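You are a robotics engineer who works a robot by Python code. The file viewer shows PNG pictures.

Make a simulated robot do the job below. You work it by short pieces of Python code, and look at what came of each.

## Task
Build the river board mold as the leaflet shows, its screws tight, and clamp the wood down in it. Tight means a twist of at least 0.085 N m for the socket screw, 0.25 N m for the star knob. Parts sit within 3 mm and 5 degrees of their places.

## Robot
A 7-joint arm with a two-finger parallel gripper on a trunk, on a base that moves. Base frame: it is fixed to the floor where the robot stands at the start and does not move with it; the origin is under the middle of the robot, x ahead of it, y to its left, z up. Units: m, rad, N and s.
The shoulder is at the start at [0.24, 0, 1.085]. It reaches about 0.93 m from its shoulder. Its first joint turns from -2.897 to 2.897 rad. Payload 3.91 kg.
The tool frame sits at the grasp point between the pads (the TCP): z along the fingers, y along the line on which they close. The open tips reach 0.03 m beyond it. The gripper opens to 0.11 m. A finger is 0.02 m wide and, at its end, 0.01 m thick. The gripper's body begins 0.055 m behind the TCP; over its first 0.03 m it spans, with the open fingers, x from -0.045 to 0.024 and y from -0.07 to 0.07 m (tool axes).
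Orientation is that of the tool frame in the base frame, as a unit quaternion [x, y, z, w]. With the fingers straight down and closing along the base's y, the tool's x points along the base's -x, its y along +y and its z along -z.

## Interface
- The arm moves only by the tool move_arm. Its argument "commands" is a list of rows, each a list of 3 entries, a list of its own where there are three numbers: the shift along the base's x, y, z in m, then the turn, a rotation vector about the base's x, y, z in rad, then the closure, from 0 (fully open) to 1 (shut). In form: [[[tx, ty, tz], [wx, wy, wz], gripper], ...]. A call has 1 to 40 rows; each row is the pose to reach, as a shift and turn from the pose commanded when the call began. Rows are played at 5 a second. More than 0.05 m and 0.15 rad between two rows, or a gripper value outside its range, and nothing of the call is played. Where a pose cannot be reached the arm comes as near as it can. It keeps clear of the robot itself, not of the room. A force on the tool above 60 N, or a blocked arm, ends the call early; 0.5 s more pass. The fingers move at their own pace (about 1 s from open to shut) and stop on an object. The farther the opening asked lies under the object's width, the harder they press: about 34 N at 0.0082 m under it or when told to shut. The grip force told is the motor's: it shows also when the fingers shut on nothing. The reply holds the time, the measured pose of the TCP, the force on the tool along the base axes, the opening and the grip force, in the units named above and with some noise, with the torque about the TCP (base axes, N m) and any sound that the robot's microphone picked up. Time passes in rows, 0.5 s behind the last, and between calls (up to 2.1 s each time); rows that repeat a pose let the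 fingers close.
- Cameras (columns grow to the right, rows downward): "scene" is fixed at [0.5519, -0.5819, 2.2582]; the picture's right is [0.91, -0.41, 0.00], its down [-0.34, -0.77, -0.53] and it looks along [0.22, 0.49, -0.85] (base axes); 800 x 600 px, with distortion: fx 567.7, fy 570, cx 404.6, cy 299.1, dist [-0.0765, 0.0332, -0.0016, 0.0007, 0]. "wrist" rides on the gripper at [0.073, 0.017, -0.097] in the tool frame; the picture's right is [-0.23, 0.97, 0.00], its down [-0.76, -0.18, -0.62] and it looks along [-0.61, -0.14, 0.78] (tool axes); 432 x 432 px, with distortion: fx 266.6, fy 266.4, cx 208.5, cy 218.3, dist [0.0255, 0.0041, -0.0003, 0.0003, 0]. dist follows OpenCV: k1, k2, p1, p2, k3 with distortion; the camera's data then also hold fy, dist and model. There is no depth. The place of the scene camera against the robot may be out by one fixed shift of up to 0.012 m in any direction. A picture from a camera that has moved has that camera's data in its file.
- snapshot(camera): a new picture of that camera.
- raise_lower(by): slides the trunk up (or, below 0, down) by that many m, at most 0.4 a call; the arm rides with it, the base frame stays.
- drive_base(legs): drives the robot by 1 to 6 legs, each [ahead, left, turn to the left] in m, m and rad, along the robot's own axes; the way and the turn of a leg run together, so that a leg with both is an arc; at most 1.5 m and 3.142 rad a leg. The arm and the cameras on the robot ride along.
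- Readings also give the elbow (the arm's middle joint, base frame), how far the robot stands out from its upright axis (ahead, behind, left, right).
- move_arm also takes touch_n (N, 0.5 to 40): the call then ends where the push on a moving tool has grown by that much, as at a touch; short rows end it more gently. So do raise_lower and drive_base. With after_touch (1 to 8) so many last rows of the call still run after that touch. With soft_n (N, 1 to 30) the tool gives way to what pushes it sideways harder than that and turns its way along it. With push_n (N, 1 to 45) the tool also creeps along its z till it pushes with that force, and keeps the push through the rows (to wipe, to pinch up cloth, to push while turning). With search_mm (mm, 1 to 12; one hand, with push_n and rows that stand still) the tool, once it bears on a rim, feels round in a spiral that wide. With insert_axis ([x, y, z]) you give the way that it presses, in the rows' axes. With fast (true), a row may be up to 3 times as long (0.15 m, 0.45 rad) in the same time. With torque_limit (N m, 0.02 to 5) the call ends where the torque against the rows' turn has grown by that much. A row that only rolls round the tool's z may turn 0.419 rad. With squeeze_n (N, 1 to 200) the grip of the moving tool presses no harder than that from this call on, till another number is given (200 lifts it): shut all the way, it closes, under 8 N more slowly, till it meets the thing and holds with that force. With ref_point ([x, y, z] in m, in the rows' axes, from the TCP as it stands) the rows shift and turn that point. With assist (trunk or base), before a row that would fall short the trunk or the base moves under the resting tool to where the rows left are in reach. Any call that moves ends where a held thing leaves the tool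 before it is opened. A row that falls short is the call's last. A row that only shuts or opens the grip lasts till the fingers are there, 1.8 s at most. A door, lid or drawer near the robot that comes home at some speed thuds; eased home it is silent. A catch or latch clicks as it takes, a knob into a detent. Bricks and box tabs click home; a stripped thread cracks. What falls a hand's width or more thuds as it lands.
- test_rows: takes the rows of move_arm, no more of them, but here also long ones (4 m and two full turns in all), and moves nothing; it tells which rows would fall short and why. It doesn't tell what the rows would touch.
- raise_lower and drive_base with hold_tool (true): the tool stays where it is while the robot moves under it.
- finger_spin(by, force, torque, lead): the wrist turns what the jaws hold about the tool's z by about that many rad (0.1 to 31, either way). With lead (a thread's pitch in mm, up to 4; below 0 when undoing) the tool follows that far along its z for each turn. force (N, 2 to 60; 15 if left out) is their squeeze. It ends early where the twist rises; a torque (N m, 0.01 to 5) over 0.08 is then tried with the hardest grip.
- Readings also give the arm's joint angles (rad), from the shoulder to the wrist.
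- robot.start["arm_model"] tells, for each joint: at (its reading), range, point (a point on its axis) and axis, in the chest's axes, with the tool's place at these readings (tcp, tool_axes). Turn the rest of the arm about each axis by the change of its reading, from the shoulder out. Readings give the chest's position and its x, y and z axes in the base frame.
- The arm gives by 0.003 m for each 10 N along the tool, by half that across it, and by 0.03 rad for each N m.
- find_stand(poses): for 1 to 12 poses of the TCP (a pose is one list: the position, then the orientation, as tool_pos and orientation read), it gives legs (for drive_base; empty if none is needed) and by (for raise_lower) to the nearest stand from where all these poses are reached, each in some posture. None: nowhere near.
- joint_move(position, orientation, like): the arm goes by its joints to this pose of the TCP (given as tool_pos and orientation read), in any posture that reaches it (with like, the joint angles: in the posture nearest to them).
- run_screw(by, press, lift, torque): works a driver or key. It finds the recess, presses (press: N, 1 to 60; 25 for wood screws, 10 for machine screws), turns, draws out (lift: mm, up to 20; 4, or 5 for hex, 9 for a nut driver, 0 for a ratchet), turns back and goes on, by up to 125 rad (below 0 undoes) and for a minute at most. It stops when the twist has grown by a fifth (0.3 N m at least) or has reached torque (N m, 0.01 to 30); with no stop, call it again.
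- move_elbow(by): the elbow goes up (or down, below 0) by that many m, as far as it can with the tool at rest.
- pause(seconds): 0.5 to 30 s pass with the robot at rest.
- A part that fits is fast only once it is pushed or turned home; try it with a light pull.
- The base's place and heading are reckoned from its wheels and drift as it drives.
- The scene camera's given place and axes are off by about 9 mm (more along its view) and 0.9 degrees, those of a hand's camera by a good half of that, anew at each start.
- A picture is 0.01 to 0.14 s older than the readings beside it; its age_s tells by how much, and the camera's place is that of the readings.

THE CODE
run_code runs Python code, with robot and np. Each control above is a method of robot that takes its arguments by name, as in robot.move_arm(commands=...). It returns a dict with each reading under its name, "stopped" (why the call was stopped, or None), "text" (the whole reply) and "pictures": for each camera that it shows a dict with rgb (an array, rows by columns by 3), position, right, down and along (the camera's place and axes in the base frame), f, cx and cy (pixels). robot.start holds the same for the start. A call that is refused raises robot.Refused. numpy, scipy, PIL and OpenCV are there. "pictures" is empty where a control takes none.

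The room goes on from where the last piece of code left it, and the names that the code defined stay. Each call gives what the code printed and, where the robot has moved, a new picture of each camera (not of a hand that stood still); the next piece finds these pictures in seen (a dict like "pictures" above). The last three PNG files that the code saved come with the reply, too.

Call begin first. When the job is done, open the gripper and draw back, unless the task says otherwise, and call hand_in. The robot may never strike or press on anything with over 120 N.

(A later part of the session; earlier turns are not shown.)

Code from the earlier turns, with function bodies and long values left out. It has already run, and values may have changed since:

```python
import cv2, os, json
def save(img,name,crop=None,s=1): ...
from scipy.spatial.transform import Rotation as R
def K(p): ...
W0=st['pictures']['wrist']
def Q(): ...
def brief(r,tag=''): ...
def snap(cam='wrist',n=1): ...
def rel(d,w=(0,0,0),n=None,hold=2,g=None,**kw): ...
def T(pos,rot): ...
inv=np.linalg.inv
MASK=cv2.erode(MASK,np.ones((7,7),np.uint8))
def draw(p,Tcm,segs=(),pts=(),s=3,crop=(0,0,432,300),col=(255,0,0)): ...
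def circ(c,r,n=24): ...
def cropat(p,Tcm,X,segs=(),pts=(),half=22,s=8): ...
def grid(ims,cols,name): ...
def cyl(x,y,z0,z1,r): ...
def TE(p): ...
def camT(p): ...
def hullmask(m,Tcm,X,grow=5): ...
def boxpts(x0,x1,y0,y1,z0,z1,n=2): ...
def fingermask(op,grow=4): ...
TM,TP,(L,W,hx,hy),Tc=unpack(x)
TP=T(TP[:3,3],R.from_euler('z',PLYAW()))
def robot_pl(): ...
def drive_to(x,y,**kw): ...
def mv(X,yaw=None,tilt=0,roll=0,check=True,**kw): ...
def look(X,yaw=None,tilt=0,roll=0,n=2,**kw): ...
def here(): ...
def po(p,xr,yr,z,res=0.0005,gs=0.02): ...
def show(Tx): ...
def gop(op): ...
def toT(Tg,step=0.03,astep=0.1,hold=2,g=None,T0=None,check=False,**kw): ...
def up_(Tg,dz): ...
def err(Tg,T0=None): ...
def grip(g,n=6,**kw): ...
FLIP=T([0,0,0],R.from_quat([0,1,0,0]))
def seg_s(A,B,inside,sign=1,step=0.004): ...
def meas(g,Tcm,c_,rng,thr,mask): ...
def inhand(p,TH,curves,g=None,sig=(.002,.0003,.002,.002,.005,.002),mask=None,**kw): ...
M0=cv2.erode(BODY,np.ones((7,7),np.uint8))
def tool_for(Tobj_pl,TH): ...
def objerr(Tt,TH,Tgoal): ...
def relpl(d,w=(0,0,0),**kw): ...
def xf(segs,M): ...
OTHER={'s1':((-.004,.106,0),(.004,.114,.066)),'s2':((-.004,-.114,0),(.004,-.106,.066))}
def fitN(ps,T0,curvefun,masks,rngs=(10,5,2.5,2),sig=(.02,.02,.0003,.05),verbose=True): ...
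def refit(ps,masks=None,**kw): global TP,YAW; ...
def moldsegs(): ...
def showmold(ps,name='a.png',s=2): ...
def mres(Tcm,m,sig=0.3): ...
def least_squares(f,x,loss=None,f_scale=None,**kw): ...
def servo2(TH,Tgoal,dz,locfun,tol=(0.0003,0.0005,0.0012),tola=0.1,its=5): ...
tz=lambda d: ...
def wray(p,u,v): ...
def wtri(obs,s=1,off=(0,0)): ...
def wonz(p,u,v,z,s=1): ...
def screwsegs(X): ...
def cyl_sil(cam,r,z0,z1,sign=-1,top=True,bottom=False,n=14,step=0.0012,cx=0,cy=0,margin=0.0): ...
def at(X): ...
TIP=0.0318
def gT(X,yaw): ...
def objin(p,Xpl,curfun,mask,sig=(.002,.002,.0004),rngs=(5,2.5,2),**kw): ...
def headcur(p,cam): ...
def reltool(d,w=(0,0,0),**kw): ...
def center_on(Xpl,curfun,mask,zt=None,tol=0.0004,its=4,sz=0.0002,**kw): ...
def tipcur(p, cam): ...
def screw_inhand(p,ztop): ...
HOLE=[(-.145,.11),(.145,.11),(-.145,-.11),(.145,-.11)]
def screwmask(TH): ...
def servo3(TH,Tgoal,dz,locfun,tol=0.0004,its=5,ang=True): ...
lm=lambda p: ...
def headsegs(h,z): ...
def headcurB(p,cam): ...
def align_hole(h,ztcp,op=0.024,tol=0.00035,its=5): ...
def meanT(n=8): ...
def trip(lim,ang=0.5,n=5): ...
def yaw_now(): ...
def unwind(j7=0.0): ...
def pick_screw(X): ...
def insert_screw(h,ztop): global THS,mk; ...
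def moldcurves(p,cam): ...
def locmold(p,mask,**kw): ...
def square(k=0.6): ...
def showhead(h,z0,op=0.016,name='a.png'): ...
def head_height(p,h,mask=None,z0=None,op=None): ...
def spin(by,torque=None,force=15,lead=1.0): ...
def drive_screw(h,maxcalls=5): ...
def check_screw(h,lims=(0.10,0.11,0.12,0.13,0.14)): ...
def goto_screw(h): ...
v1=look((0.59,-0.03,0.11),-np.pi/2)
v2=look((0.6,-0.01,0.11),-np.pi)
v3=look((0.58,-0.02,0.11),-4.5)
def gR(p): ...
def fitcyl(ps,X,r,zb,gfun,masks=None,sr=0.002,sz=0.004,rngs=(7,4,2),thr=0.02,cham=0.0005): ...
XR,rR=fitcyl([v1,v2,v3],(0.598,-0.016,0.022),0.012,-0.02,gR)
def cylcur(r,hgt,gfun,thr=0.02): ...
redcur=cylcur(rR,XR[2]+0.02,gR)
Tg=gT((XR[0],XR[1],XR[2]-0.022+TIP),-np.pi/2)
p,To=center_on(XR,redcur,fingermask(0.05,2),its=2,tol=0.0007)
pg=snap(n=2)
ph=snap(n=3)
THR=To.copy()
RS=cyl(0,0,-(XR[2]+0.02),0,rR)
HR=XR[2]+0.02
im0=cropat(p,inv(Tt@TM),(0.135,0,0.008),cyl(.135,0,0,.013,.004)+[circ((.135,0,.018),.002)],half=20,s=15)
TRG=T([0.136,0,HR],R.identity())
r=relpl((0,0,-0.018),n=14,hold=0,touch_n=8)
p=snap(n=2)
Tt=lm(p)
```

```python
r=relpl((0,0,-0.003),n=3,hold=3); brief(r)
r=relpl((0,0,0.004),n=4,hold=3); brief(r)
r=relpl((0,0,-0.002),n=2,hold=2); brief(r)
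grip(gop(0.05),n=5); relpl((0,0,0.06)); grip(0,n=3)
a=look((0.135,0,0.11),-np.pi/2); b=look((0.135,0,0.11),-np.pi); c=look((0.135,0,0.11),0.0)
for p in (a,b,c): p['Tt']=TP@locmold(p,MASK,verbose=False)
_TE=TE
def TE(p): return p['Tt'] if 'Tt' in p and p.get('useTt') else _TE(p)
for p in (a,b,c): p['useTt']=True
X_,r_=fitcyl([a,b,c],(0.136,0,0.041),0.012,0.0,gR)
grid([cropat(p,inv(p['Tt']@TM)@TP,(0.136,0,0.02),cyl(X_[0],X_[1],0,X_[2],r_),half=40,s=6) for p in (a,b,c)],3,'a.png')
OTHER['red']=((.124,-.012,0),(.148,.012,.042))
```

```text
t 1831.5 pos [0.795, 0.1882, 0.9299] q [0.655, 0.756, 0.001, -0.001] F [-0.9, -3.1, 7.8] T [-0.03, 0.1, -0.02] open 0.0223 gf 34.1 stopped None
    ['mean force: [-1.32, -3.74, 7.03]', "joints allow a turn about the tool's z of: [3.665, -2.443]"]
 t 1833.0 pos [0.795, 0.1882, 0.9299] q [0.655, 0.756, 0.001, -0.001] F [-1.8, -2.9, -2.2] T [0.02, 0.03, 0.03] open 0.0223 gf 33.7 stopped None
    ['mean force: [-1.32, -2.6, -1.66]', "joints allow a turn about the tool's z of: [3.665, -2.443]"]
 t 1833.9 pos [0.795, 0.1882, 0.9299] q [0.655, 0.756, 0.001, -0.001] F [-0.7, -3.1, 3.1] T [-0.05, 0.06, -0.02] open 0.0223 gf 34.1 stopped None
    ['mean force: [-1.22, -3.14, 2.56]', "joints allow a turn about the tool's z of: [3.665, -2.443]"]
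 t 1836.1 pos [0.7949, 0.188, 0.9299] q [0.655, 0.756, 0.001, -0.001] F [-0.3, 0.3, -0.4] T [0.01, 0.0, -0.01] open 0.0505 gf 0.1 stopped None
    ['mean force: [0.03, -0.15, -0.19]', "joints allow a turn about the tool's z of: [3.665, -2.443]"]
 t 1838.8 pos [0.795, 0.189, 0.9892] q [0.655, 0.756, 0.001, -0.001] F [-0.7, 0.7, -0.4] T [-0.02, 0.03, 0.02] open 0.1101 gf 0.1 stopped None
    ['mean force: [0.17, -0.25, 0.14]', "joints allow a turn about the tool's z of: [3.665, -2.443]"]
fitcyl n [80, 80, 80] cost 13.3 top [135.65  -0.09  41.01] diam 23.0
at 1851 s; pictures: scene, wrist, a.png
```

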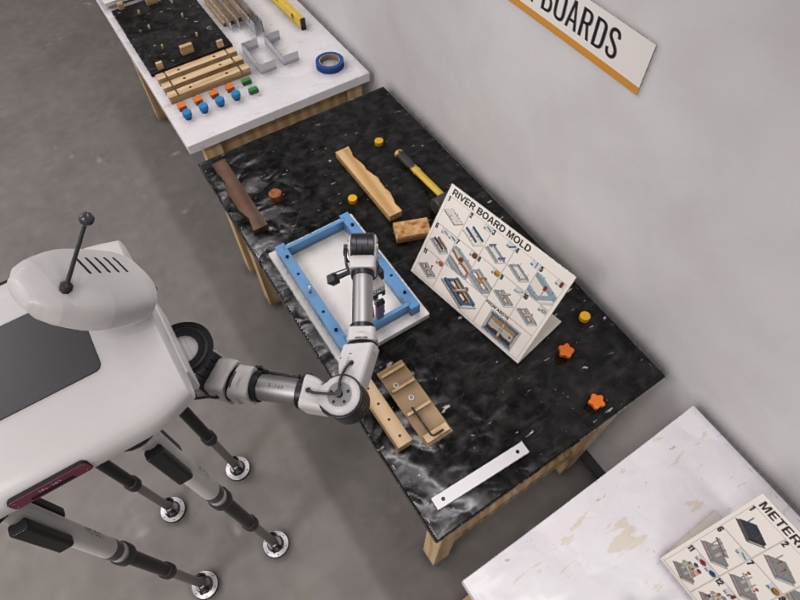

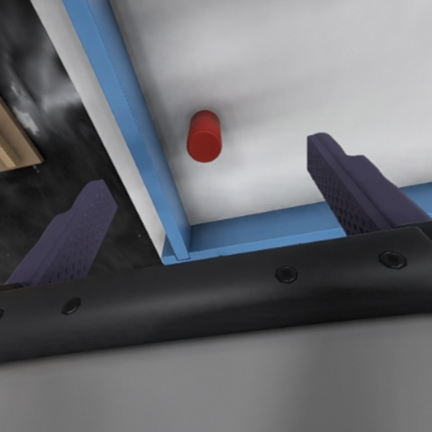

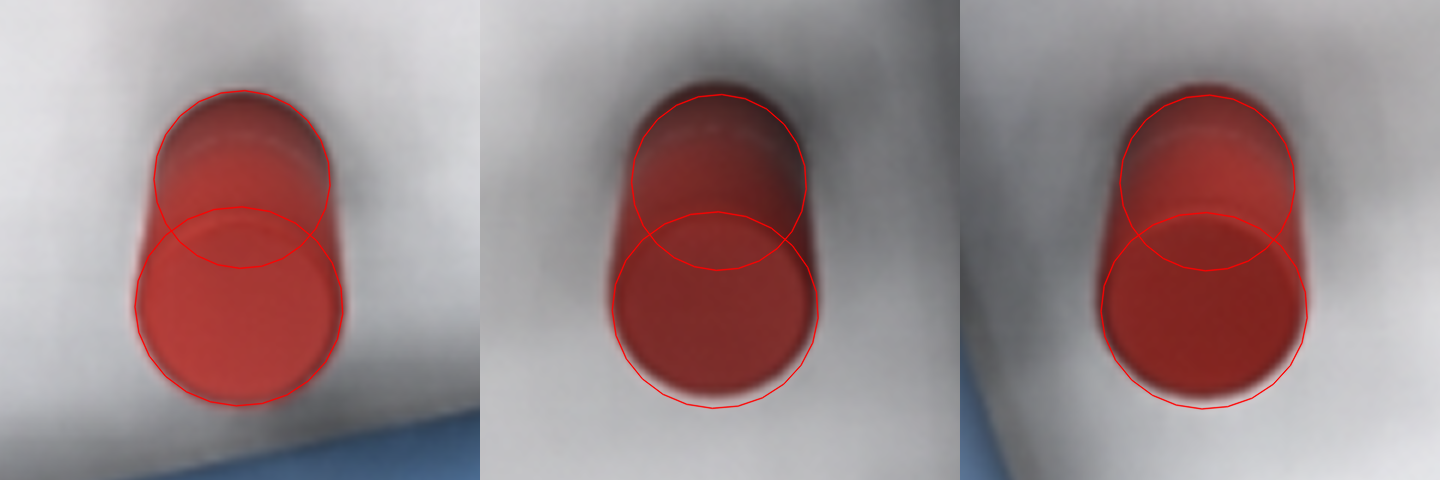

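```python
_mc=moldcurves
def moldcurves(p,cam):
    out=[]
    for c_ in _mc(p,cam):
        if c_['sign']==1 and c_.get('thr')==0.02 and np.abs(c_['X'][:,2]).max()<1e-6: continue   # bottom edges: blurred by reflections
        out.append(c_)
    return out
for i,h in enumerate(HOLE): OTHER['h%d'%i]=((h[0]-.005,h[1]-.005,.04),(h[0]+.005,h[1]+.005,.046))
mv((0.15,0.0,0.2),-np.pi/2)
drive_to(-0.25,-0.61)
a=look((-0.12,0.0,0.2),-1.57); b=look((0.12,0.0,0.2),-1.57); c=look((-0.1,0.09,0.2),-3.14)
refit([a,b,c],rngs=(16,8,4,2.5,2)); showmold([a,b,c],s=1); print(robot_pl())
l1=look((-0.3,0.27,0.2),-np.pi); l2=look((-0.38,0.235,0.14),-np.pi/2); l3=look((-0.2,0.235,0.14),-np.pi/2); l4=look((-0.4,0.265,0.14),-4.71)
save(np.vstack([po(p,(-0.5,-0.1),(0.2,0.31),0.005,res=0.0003,gs=0.02) for p in (l1,l2,l3,l4)]),'b.png')
```

```text
t 1858.1 pos [0.8284, 0.5768, 1.08] q [0.656, 0.754, -0.001, 0.0] F [-0.1, -0.8, 0.6] T [-0.02, -0.06, -0.02] open 0.1101 gf 0.0 stopped None
legs [[0.08935785292736174, 0.4048401288037721, 0.0]] dt 3.8 now (array([-0.2443, -0.6107]), np.float64(-0.008098815346915589)) [0.768, 0.34, 0.34, 0.34]
fitN n [150, 184, 241] cost 94.0 shift mm [ 7.67 -3.25  0.1 ] yaw -0.32 sd [0.28 0.28 0.2 ] 0.04
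(array([-0.2487, -0.6084]), np.float64(-0.0024515116756101962))
at 1882 s; pictures: scene, wrist, a.png, b.png
```

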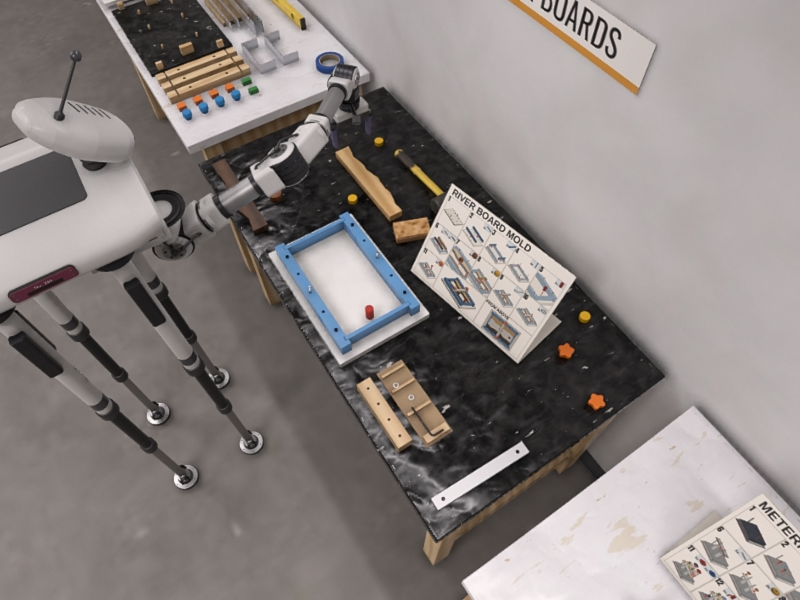

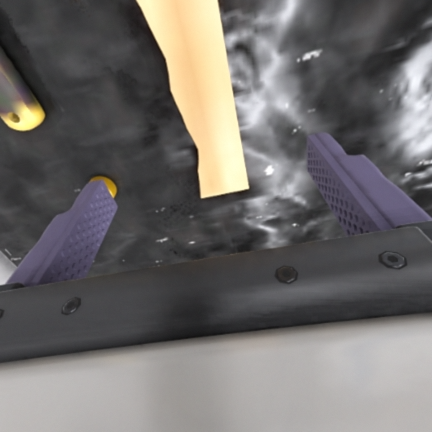

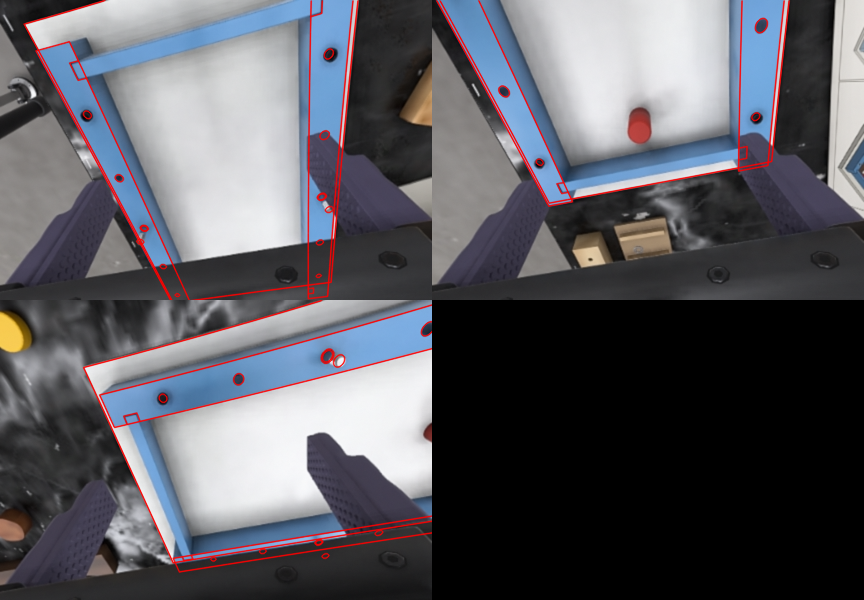

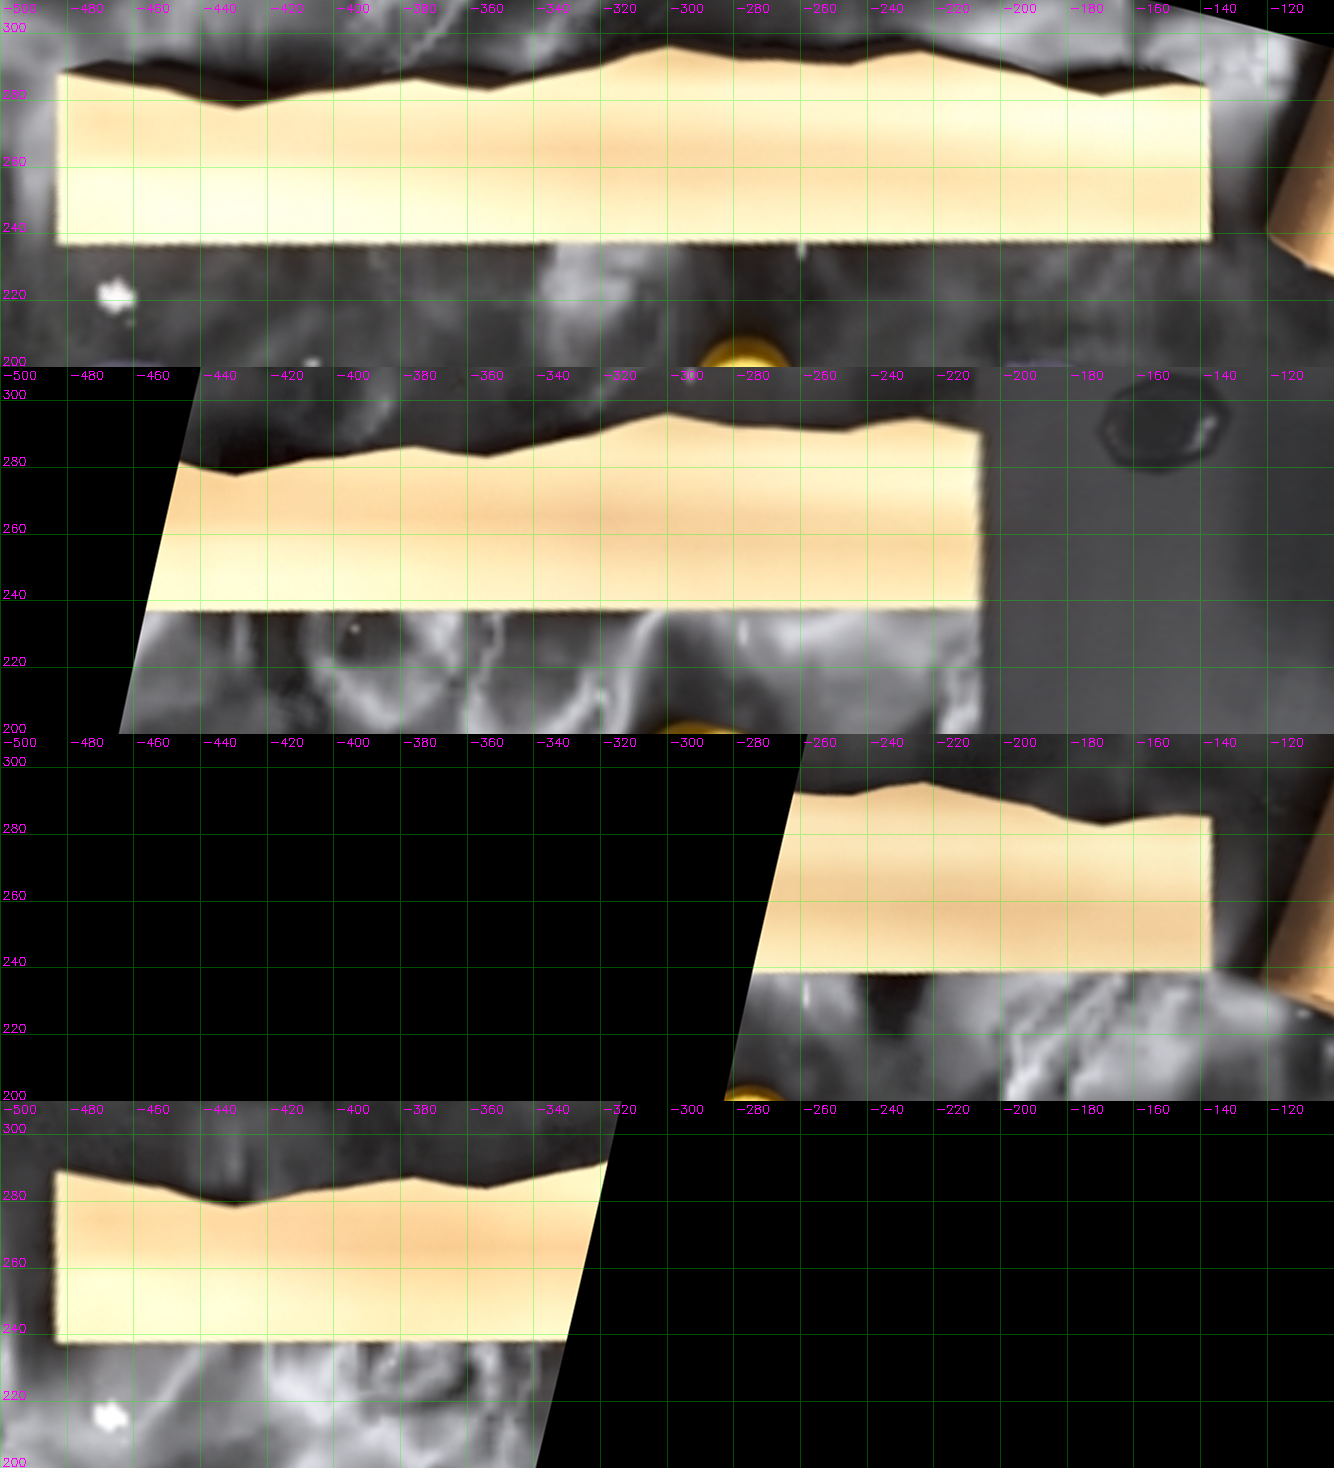

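```python
def gWood(p): im=p['rgb'].astype(float)/255; return im[...,0]-0.5*im[...,2]
def slab_model(p,verts,ys,z,gfun,sgn):
    """verts: (x,y) guesses of the wavy edge in the plate frame, left to right; ys: y of the straight side at both ends; sgn: +1 if the wavy side faces +y"""
    Tc=inv(TE(p)@TM)@TP; g=gfun(p); Ti=inv(Tc)
    def fitline(A,B,I):
        m=meas(g,Tc,seg_s(A,B,I,1,0.001),3,0.02,M0)
        uv=m[:,3:5]; n=cv2.undistortPoints(uv.reshape(-1,1,2),K(W0),np.array(W0['dist'],float))[:,0]
        d=np.c_[n,np.ones(len(n))]@Ti[:3,:3].T; X=Ti[:3,3]+d*((z-Ti[2,3])/d[:,2])[:,None]; return X[:,:2]
    x0,x1=verts[0][0],verts[-1][0]
    S=fitline((x0+.005,ys[0],z),(x1-.005,ys[1],z),(0,sgn,0)); k=np.polyfit(S[:,0],S[:,1],1)
    E0=fitline((x0,ys[0]+sgn*.004,z),(x0,verts[0][1]-sgn*.004,z),(1,0,0)); E1=fitline((x1,ys[1]+sgn*.004,z),(x1,verts[-1][1]-sgn*.004,z),(-1,0,0))
    a=np.arctan(k[0]); Rm=np.array([[np.cos(a),-np.sin(a)],[np.sin(a),np.cos(a)]]); o=np.array([(x0+x1)/2,np.polyval(k,(x0+x1)/2)])
    e0=np.median(((E0-o)@Rm)[:,0]);e1=np.median(((E1-o)@Rm)[:,0]); o=o+Rm@[(e0+e1)/2,0]
    Wv=np.vstack([fitline((*verts[i],z),(*verts[i+1],z),(0,-sgn,0)) for i in range(len(verts)-1)]); Wv=(Wv-o)@Rm; Wv=Wv[np.argsort(Wv[:,0])]
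    print('length',round((e1-e0)*1000,2),'origin',o*1000,'yaw',np.degrees(a).round(2))
    xs=np.arange(-0.171,0.1711,0.002); ws=np.array([np.mean(Wv[np.abs(Wv[:,0]-x_)<0.0021,1]) if (np.abs(Wv[:,0]-x_)<0.0021).any() else np.nan for x_ in xs])
    ok=~np.isnan(ws); ws=np.interp(xs,xs[ok],ws[ok])
    return TP@T([*o,z],R.from_euler('z',a)),np.c_[xs,ws]
vl=np.array([(-483,288.5),(-450,283),(-428.5,277.5),(-405,282.5),(-375,286),(-354,283),(-320,290.5),(-299,296),(-278,292.5),(-246,291),(-224,294.5),(-192,288),(-170,281.5),(-150,285),(-137,284)])/1000
TSL,PRL=slab_model(l1,vl,(0.2368,0.2378),0.005,gWood,1)
def slabcurves(PR,sgn,g,thr=0.02):
    X=np.c_[PR,0*PR[:,0]];D=np.gradient(X,axis=0);D/=np.linalg.norm(D,axis=1)[:,None]
    out=[dict(X=X,D=D,I=np.tile([0,-sgn,0.],(len(X),1)),sign=1),seg_s((-.17,0,0),(.17,0,0),(0,sgn,0),1,0.003),
         seg_s((-.173,sgn*.003,0),(-.173,PR[0,1]-sgn*.003,0),(1,0,0),1,0.002),seg_s((.173,sgn*.003,0),(.173,PR[-1,1]-sgn*.003,0),(-1,0,0),1,0.002)]
    for c_ in out: c_['g']=g;c_['thr']=thr
    return out
def slabsegs(PR): return [np.vstack([[(-.173,0,0)],[(-.173,PR[0,1],0)],np.c_[PR,0*PR[:,0]],[(.173,PR[-1,1],0),(.173,0,0),(-.173,0,0)]])]
TSL=fitN([l1,l2,l3,l4],TSL,lambda p,cam:slabcurves(PRL,1,gWood(p)),[MASK]*4,rngs=(3,2),sig=(.003,.003,.001,.02)); show(TSL)
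i=np.argmax(np.where(np.abs(PRL[:,0])<0.03,PRL[:,1],0)); print('peak',PRL[i],'com',(PRL[:,0]*PRL[:,1]).sum()/PRL[:,1].sum())
Tg=TSL@T([PRL[i,0],PRL[i,1]/2,TIP-0.016],R.identity())@FLIP
mv((-0.3,0.26,0.14),-np.pi); mv((-0.3,0.26,0.13),-np.pi/2)
toT(up_(Tg,0.03),g=gop(0.085),hold=4,check=True); err(up_(Tg,0.03))
toT(Tg,step=0.01,touch_n=5); err(Tg)
p=snap(n=2); save(draw(p,inv(camT(p))@TSL,slabsegs(PRL),s=3),'a.png')
```

```text
length 346.1 origin [-309.987   237.2036] yaw 0.21
fitN n [327, 191, 125, 152] cost 13.7 shift mm [-0.09  0.45 -0.38] yaw 0.02 sd [0.29 0.24 0.3 ] 0.04
[-310.08  237.66    4.62] [0.   0.   0.23]
peak [0.011  0.0587] com 0.0028221334771827825
err mm [-0.48  1.57 -0.24] deg [-0.03 -0.25 -0.21]
err mm [ 0.39  0.13 -0.51] deg [-0.1  -0.22 -0.16]
at 1893 s; pictures: scene, wrist, a.png
```

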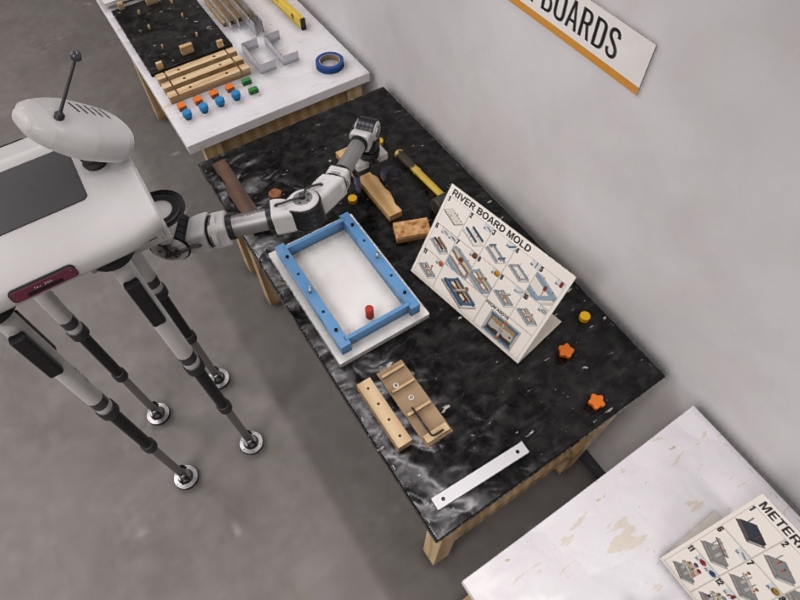

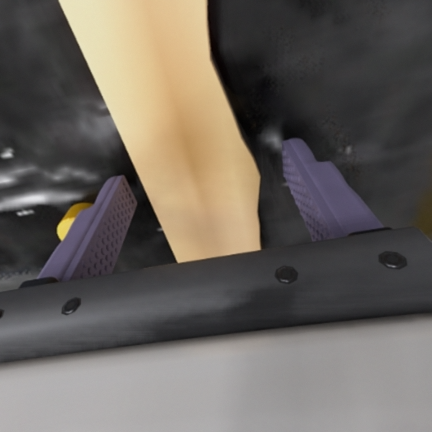

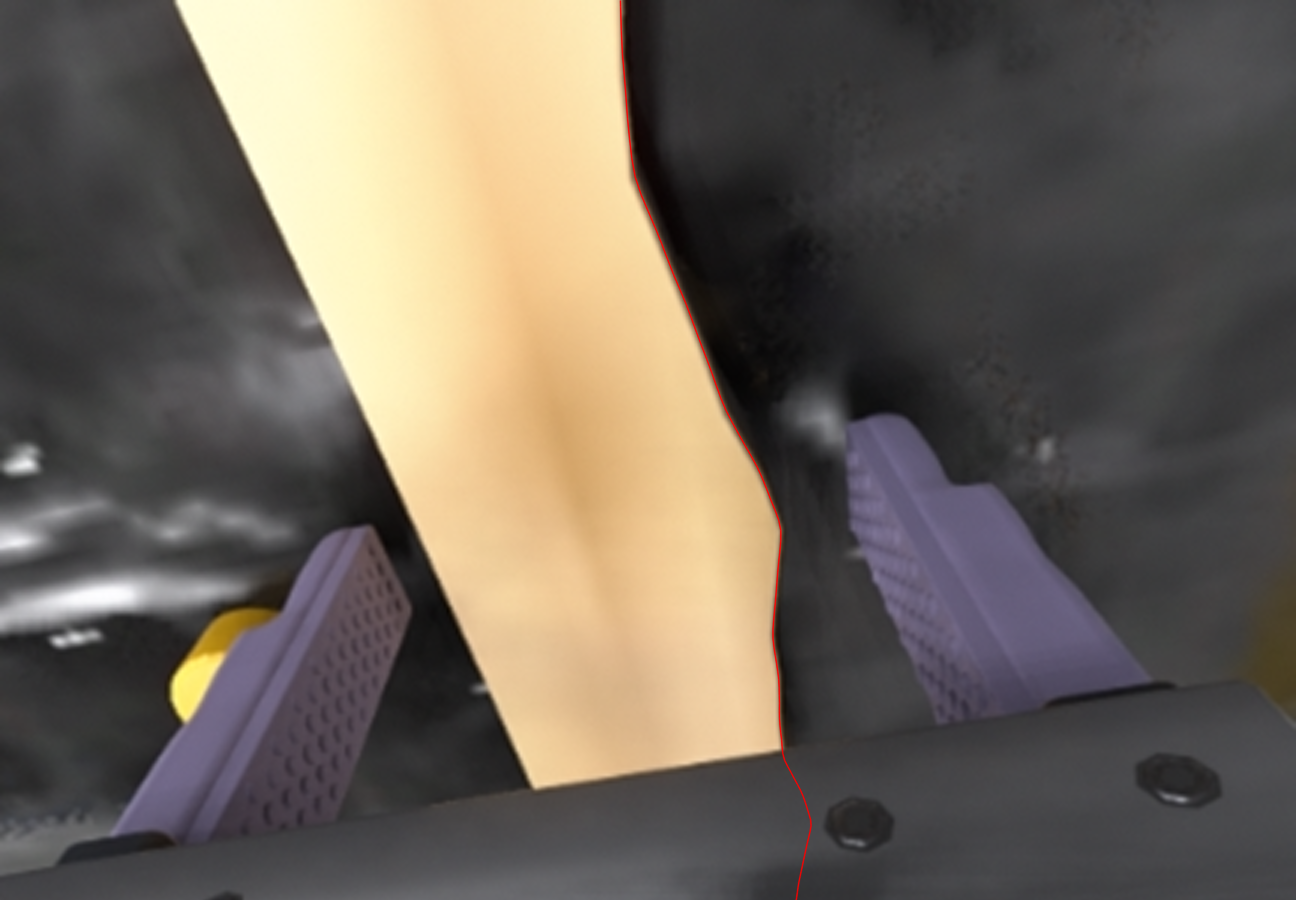

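```python
grip(1.0,n=7)
p=snap(n=2); TH0=inv(TE(p))@TSL
r=rel((0,0,0.015),n=3,hold=3); brief(r); r=rel((0,0,0.105),hold=3)
ph=snap(n=3)
THL=inhand(ph,TH0,slabcurves(PRL,1,gWood(ph))[:2],sig=(.001,.001,.0007,.003,.003,.005),mask=fingermask(0.058,2),rngs=(5,3,2)); print(TH0,THL)
mv((-0.28,0.12,0.14),-np.pi/2); mv((-0.28,0.12,0.14),-3.1); mv((-0.25,0.1,0.14),-4.71)
TGL=T([0,0.095-0.021,0.025],R.from_euler('z',np.pi))
toT(up_(tool_for(TGL,THL),0.10),hold=1,check=True); toT(up_(tool_for(TGL,THL),0.05),hold=3,check=True)
def slabmask(TH,PR,op): return hullmask(fingermask(op,3),inv(TM)@TH,boxpts(-.11,.11,min(0,PR[:,1].min()),max(0,PR[:,1].max()),-.025,0,12),3)
mk=slabmask(THL,PRL,0.058)
p=snap(n=2); Tt=locmold(p,mk); objerr(Tt,THL,TGL)
save(draw(p,inv(Tt@TM),moldsegs()+xf(slabsegs(PRL),Tt@THL),s=3),'a.png')
```

```text
t 1894.9 pos [0.9959, 0.6471, 0.8984] q [0.653, 0.757, 0.002, 0.001] F [0.7, 0.2, 0.6] T [-0.06, 0.04, 0.01] open 0.058 gf 34.5 stopped None
    ['mean force: [-0.12, 0.01, -0.17]', "joints allow a turn about the tool's z of: [4.189, -2.094]"]
 t 1896.2 pos [0.9966, 0.6486, 0.9135] q [0.653, 0.757, 0.001, 0.001] F [0.0, 0.8, -2.1] T [0.02, 0.0, 0.02] open 0.058 gf 33.6 stopped None
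    ['mean force: [-0.16, 0.3, -2.9]', "joints allow a turn about the tool's z of: [4.014, -2.094]"]
inhand n [40, 22] cost 4.5 x(1e-3) [-0.03 -0.21 -1.71  0.13 -1.17  2.04] sd [0.27 0.05 0.17 2.98 2.41 1.09]
[[-1.     -0.0045  0.0004  0.0113]
 [-0.0045  1.      0.003  -0.0292]
 [-0.0004  0.003  -1.      0.0143]
 [ 0.      0.      0.      1.    ]] [[-1.     -0.0025  0.0016  0.0114]
 [-0.0025  1.      0.0029 -0.0295]
 [-0.0016  0.0029 -1.      0.016 ]
 [ 0.      0.      0.      1.    ]]
locate n [15, 0, 0, 0, 7, 0, 0, 0, 0, 0, 0, 0, 0, 0] cost 2.3 x(1e-3) [ 1.04  0.25  0.66 -0.26  0.16 -0.05] sd [0.12 0.38 0.57 1.18 1.15 1.05]
  obj-goal mm [ 0.72 -1.22 49.79] deg [-0.02 -0.29 -0.06]
at 1910 s; pictures: scene, wrist, a.png
```

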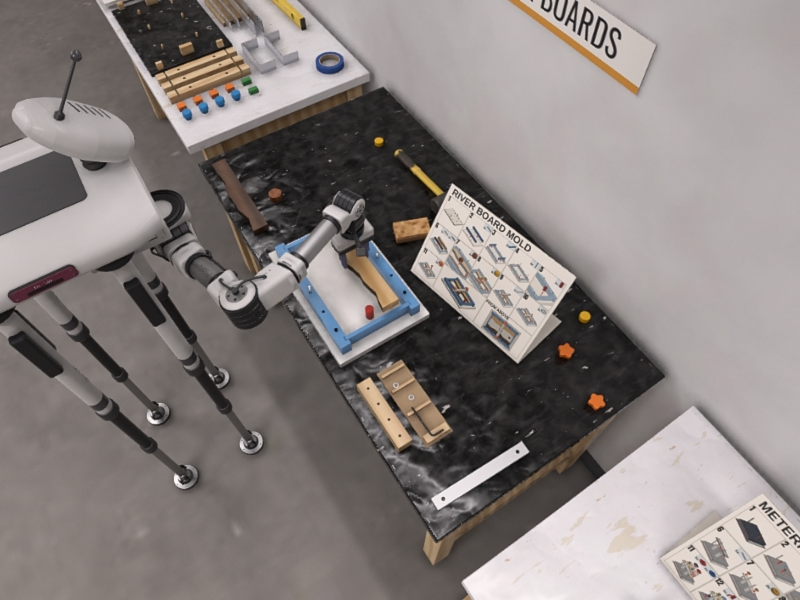

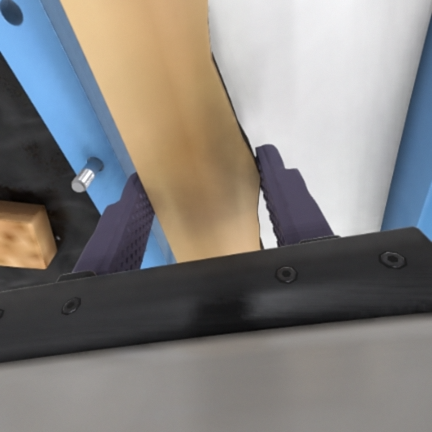

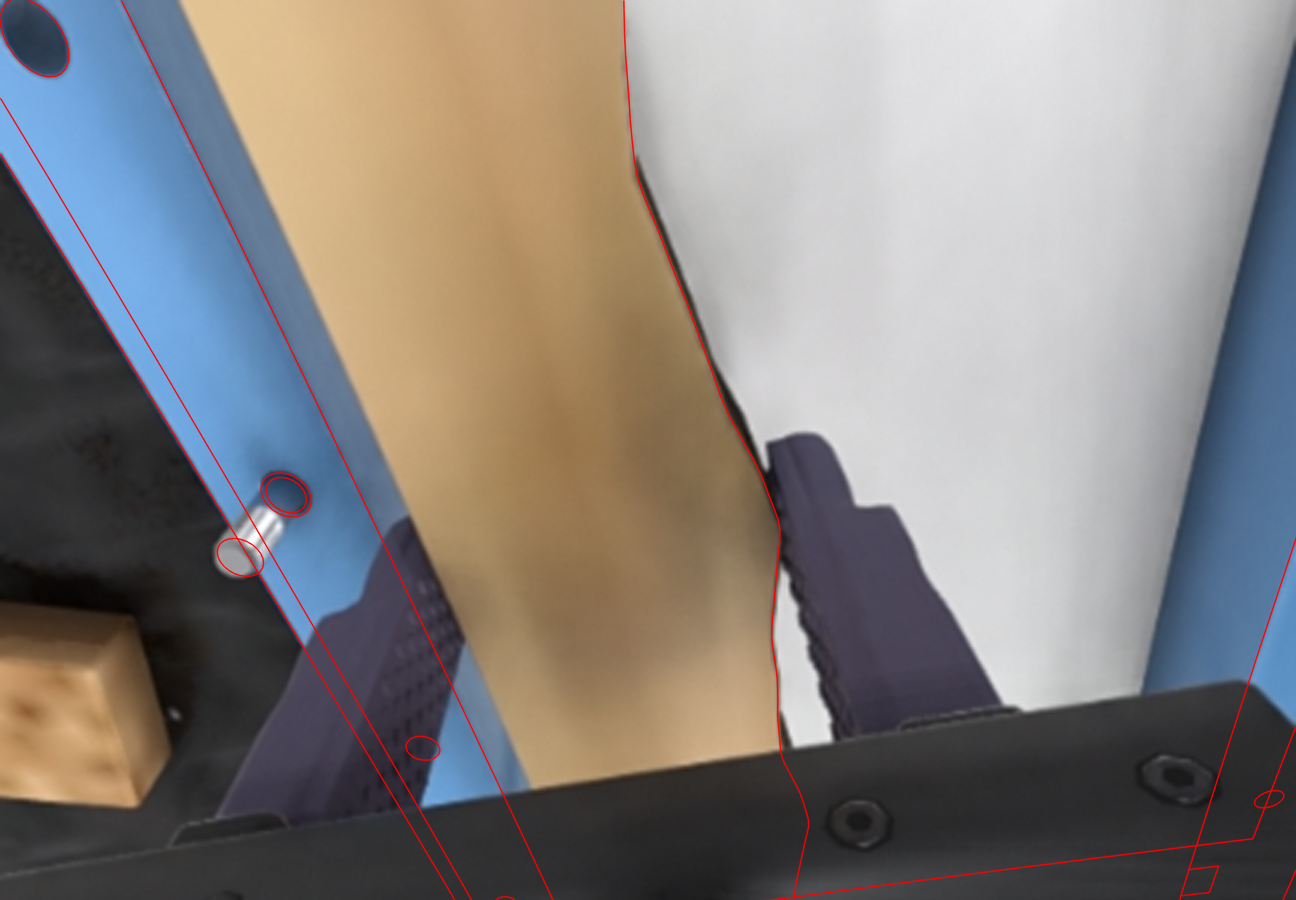

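```python
def servox(TH,Tgoal,dz,tolx=0.00035,its=5):
    for i in range(its):
        p=snap(n=2);Tt=lm(p);d,w=objerr(Tt,TH,up_(Tgoal,dz))
        if abs(d[0])<tolx and abs(d[1])<0.0012 and abs(d[2])<0.0015: break
        if i<its-1:
            k=1.0 if i==0 else 0.6; w=w*(0.6 if i==0 else 0)
            relpl(-k*d,-w,hold=2)
    return p,Tt
p,Tt=servox(THL,TGL,0.044)
r=relpl((0,0,-0.014),n=10,hold=0,touch_n=4); brief(r)
p=snap(n=2);Tt=lm(p);d,w=objerr(Tt,THL,TGL)
if not r['stopped']:
    r=relpl((-0.5*d[0],0,-0.024),n=10,hold=0,touch_n=5); brief(r)
    if not r['stopped']: r=relpl((0,0,-0.012),n=10,hold=0,touch_n=6); brief(r)
    p=snap(n=2);Tt=lm(p);d,w=objerr(Tt,THL,TGL)
```

```text
obj-goal mm [ 0.72 -1.19  5.71] deg [-0.03 -0.29 -0.06]
  obj-goal mm [ 0.62  0.78 -0.14] deg [-0.15  0.47 -0.07]
  obj-goal mm [ 0.62  0.11 -0.79] deg [-0.17  0.53 -0.12]
  obj-goal mm [ 0.64  0.16 -0.77] deg [-0.17  0.53 -0.11]
  obj-goal mm [-0.36  0.48  0.7 ] deg [-0.18  0.48 -0.09]
 t 1915.5 pos [0.815, 0.3327, 0.9513] q [0.754, -0.657, -0.004, 0.0] F [-1.2, 0.3, -3.5] T [-0.01, 0.05, 0.01] open 0.058 gf 34.2 stopped None
    ["joints allow a turn about the tool's z of: [1.047, -4.887]"]
  obj-goal mm [-1.22 -0.24 31.43] deg [-0.15  0.5  -0.16]
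 t 1917.8 pos [0.8165, 0.331, 0.9278] q [0.754, -0.657, -0.004, 0.0] F [0.3, -0.1, -2.4] T [0.03, -0.01, 0.06] open 0.058 gf 33.9 stopped None
    ["joints allow a turn about the tool's z of: [1.047, -4.887]"]
 t 1920.5 pos [0.815, 0.3324, 0.9184] q [0.755, -0.656, -0.003, 0.001] F [0.7, 0.2, -0.6] T [-0.18, -0.02, 0.0] open 0.058 gf 33.4 stopped stopped in row 10: the force on the tool changed by as much as was asked; the commanded pose now lies on the row's line, as far along as the tool got
    ["joints allow a turn about the tool's z of: [1.047, -4.887]", "stopped in row 10: the force on the tool changed by as much as was asked; the commanded pose now lies on the row's line, as far along as the tool got"]
  obj-goal mm [-0.62 -0.01 -1.38] deg [-0.08  0.21 -0.06]
at 1920 s; pictures: scene, wrist
```

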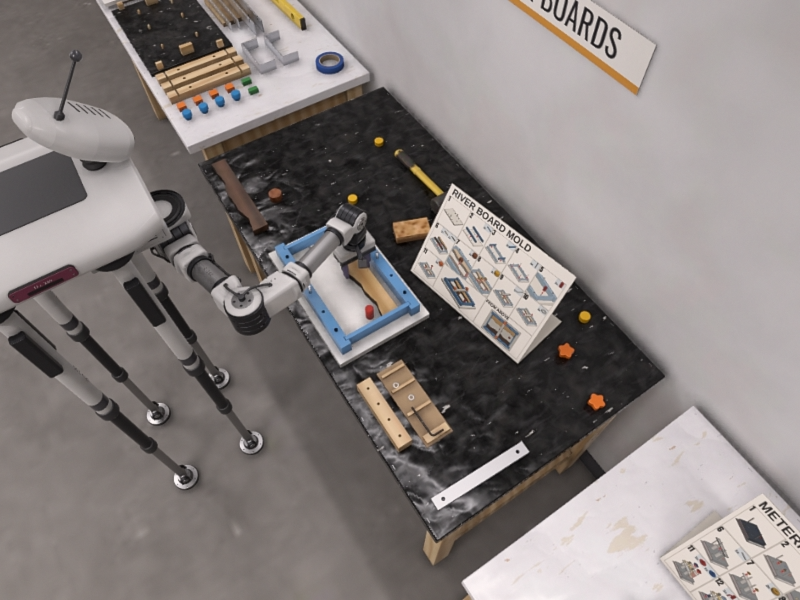

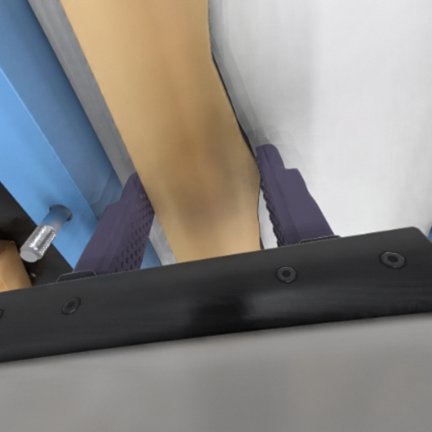

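```python
grip(gop(0.066),n=4); relpl((0,0,0.05),n=5,hold=1,touch_n=5)
mv((0.004,-0.004,0.09),-4.71,g=1.0,hold=5)
mv((0.004,-0.004,TIP+0.008),-4.71,step=0.01,touch_n=4,hold=2); print(here())
r=relpl((0,0.036,0),n=24,hold=0,touch_n=7); brief(r); print(here())
relpl((0,-0.008,0),hold=1); relpl((0,0,0.09),hold=1); grip(0,n=4)
a=look((0.0,0.09,0.22),-np.pi); a['Tt']=TP@locmold(a,MASK)
save(po(a,(-0.21,0.21),(0.0,0.135),0.025,res=0.00025,gs=0.02),'a.png')
```

```text
t 1921.8 pos [0.8151, 0.3325, 0.9183] q [0.755, -0.656, -0.002, 0.001] F [-0.4, -0.2, 0.8] T [-0.02, -0.01, 0.04] open 0.0658 gf 0.2 stopped None
    ['mean force: [0.21, -0.08, -0.36]', "joints allow a turn about the tool's z of: [1.047, -4.887]"]
[ 0.0044 -0.0035  0.0397]
 t 1934.1 pos [0.8016, 0.3142, 0.9185] q [0.754, -0.657, -0.001, 0.001] F [-2.0, -1.4, -0.4] T [-0.03, 0.06, 0.04] open 0.0 gf 26.9 stopped stopped in row 24: the force on the tool changed by as much as was asked; the commanded pose now lies on the row's line, as far along as the tool got
    ["joints allow a turn about the tool's z of: [1.047, -4.887]", "stopped in row 24: the force on the tool changed by as much as was asked; the commanded pose now lies on the row's line, as far along as the tool got"]
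[0.0043 0.0285 0.0391]
 t 1937.8 pos [0.796, 0.3125, 1.0089] q [0.754, -0.657, -0.001, 0.0] F [-0.3, 0.4, 0.3] T [-0.01, 0.04, -0.01] open 0.1094 gf 0.0 stopped None
    ['mean force: [0.04, 0.0, -0.01]', "joints allow a turn about the tool's z of: [1.047, -4.887]"]
locate n [36, 70, 1, 76, 5, 0, 5, 0, 14, 14, 0, 2, 0, 0, 0, 11, 9, 17, 28] cost 55.7 x(1e-3) [-0.53  0.01 -0.41  0.65  1.38  1.13] sd [0.16 0.19 0.1  0.65 0.79 0.4 ]
at 1942 s; pictures: scene, wrist, a.png
```

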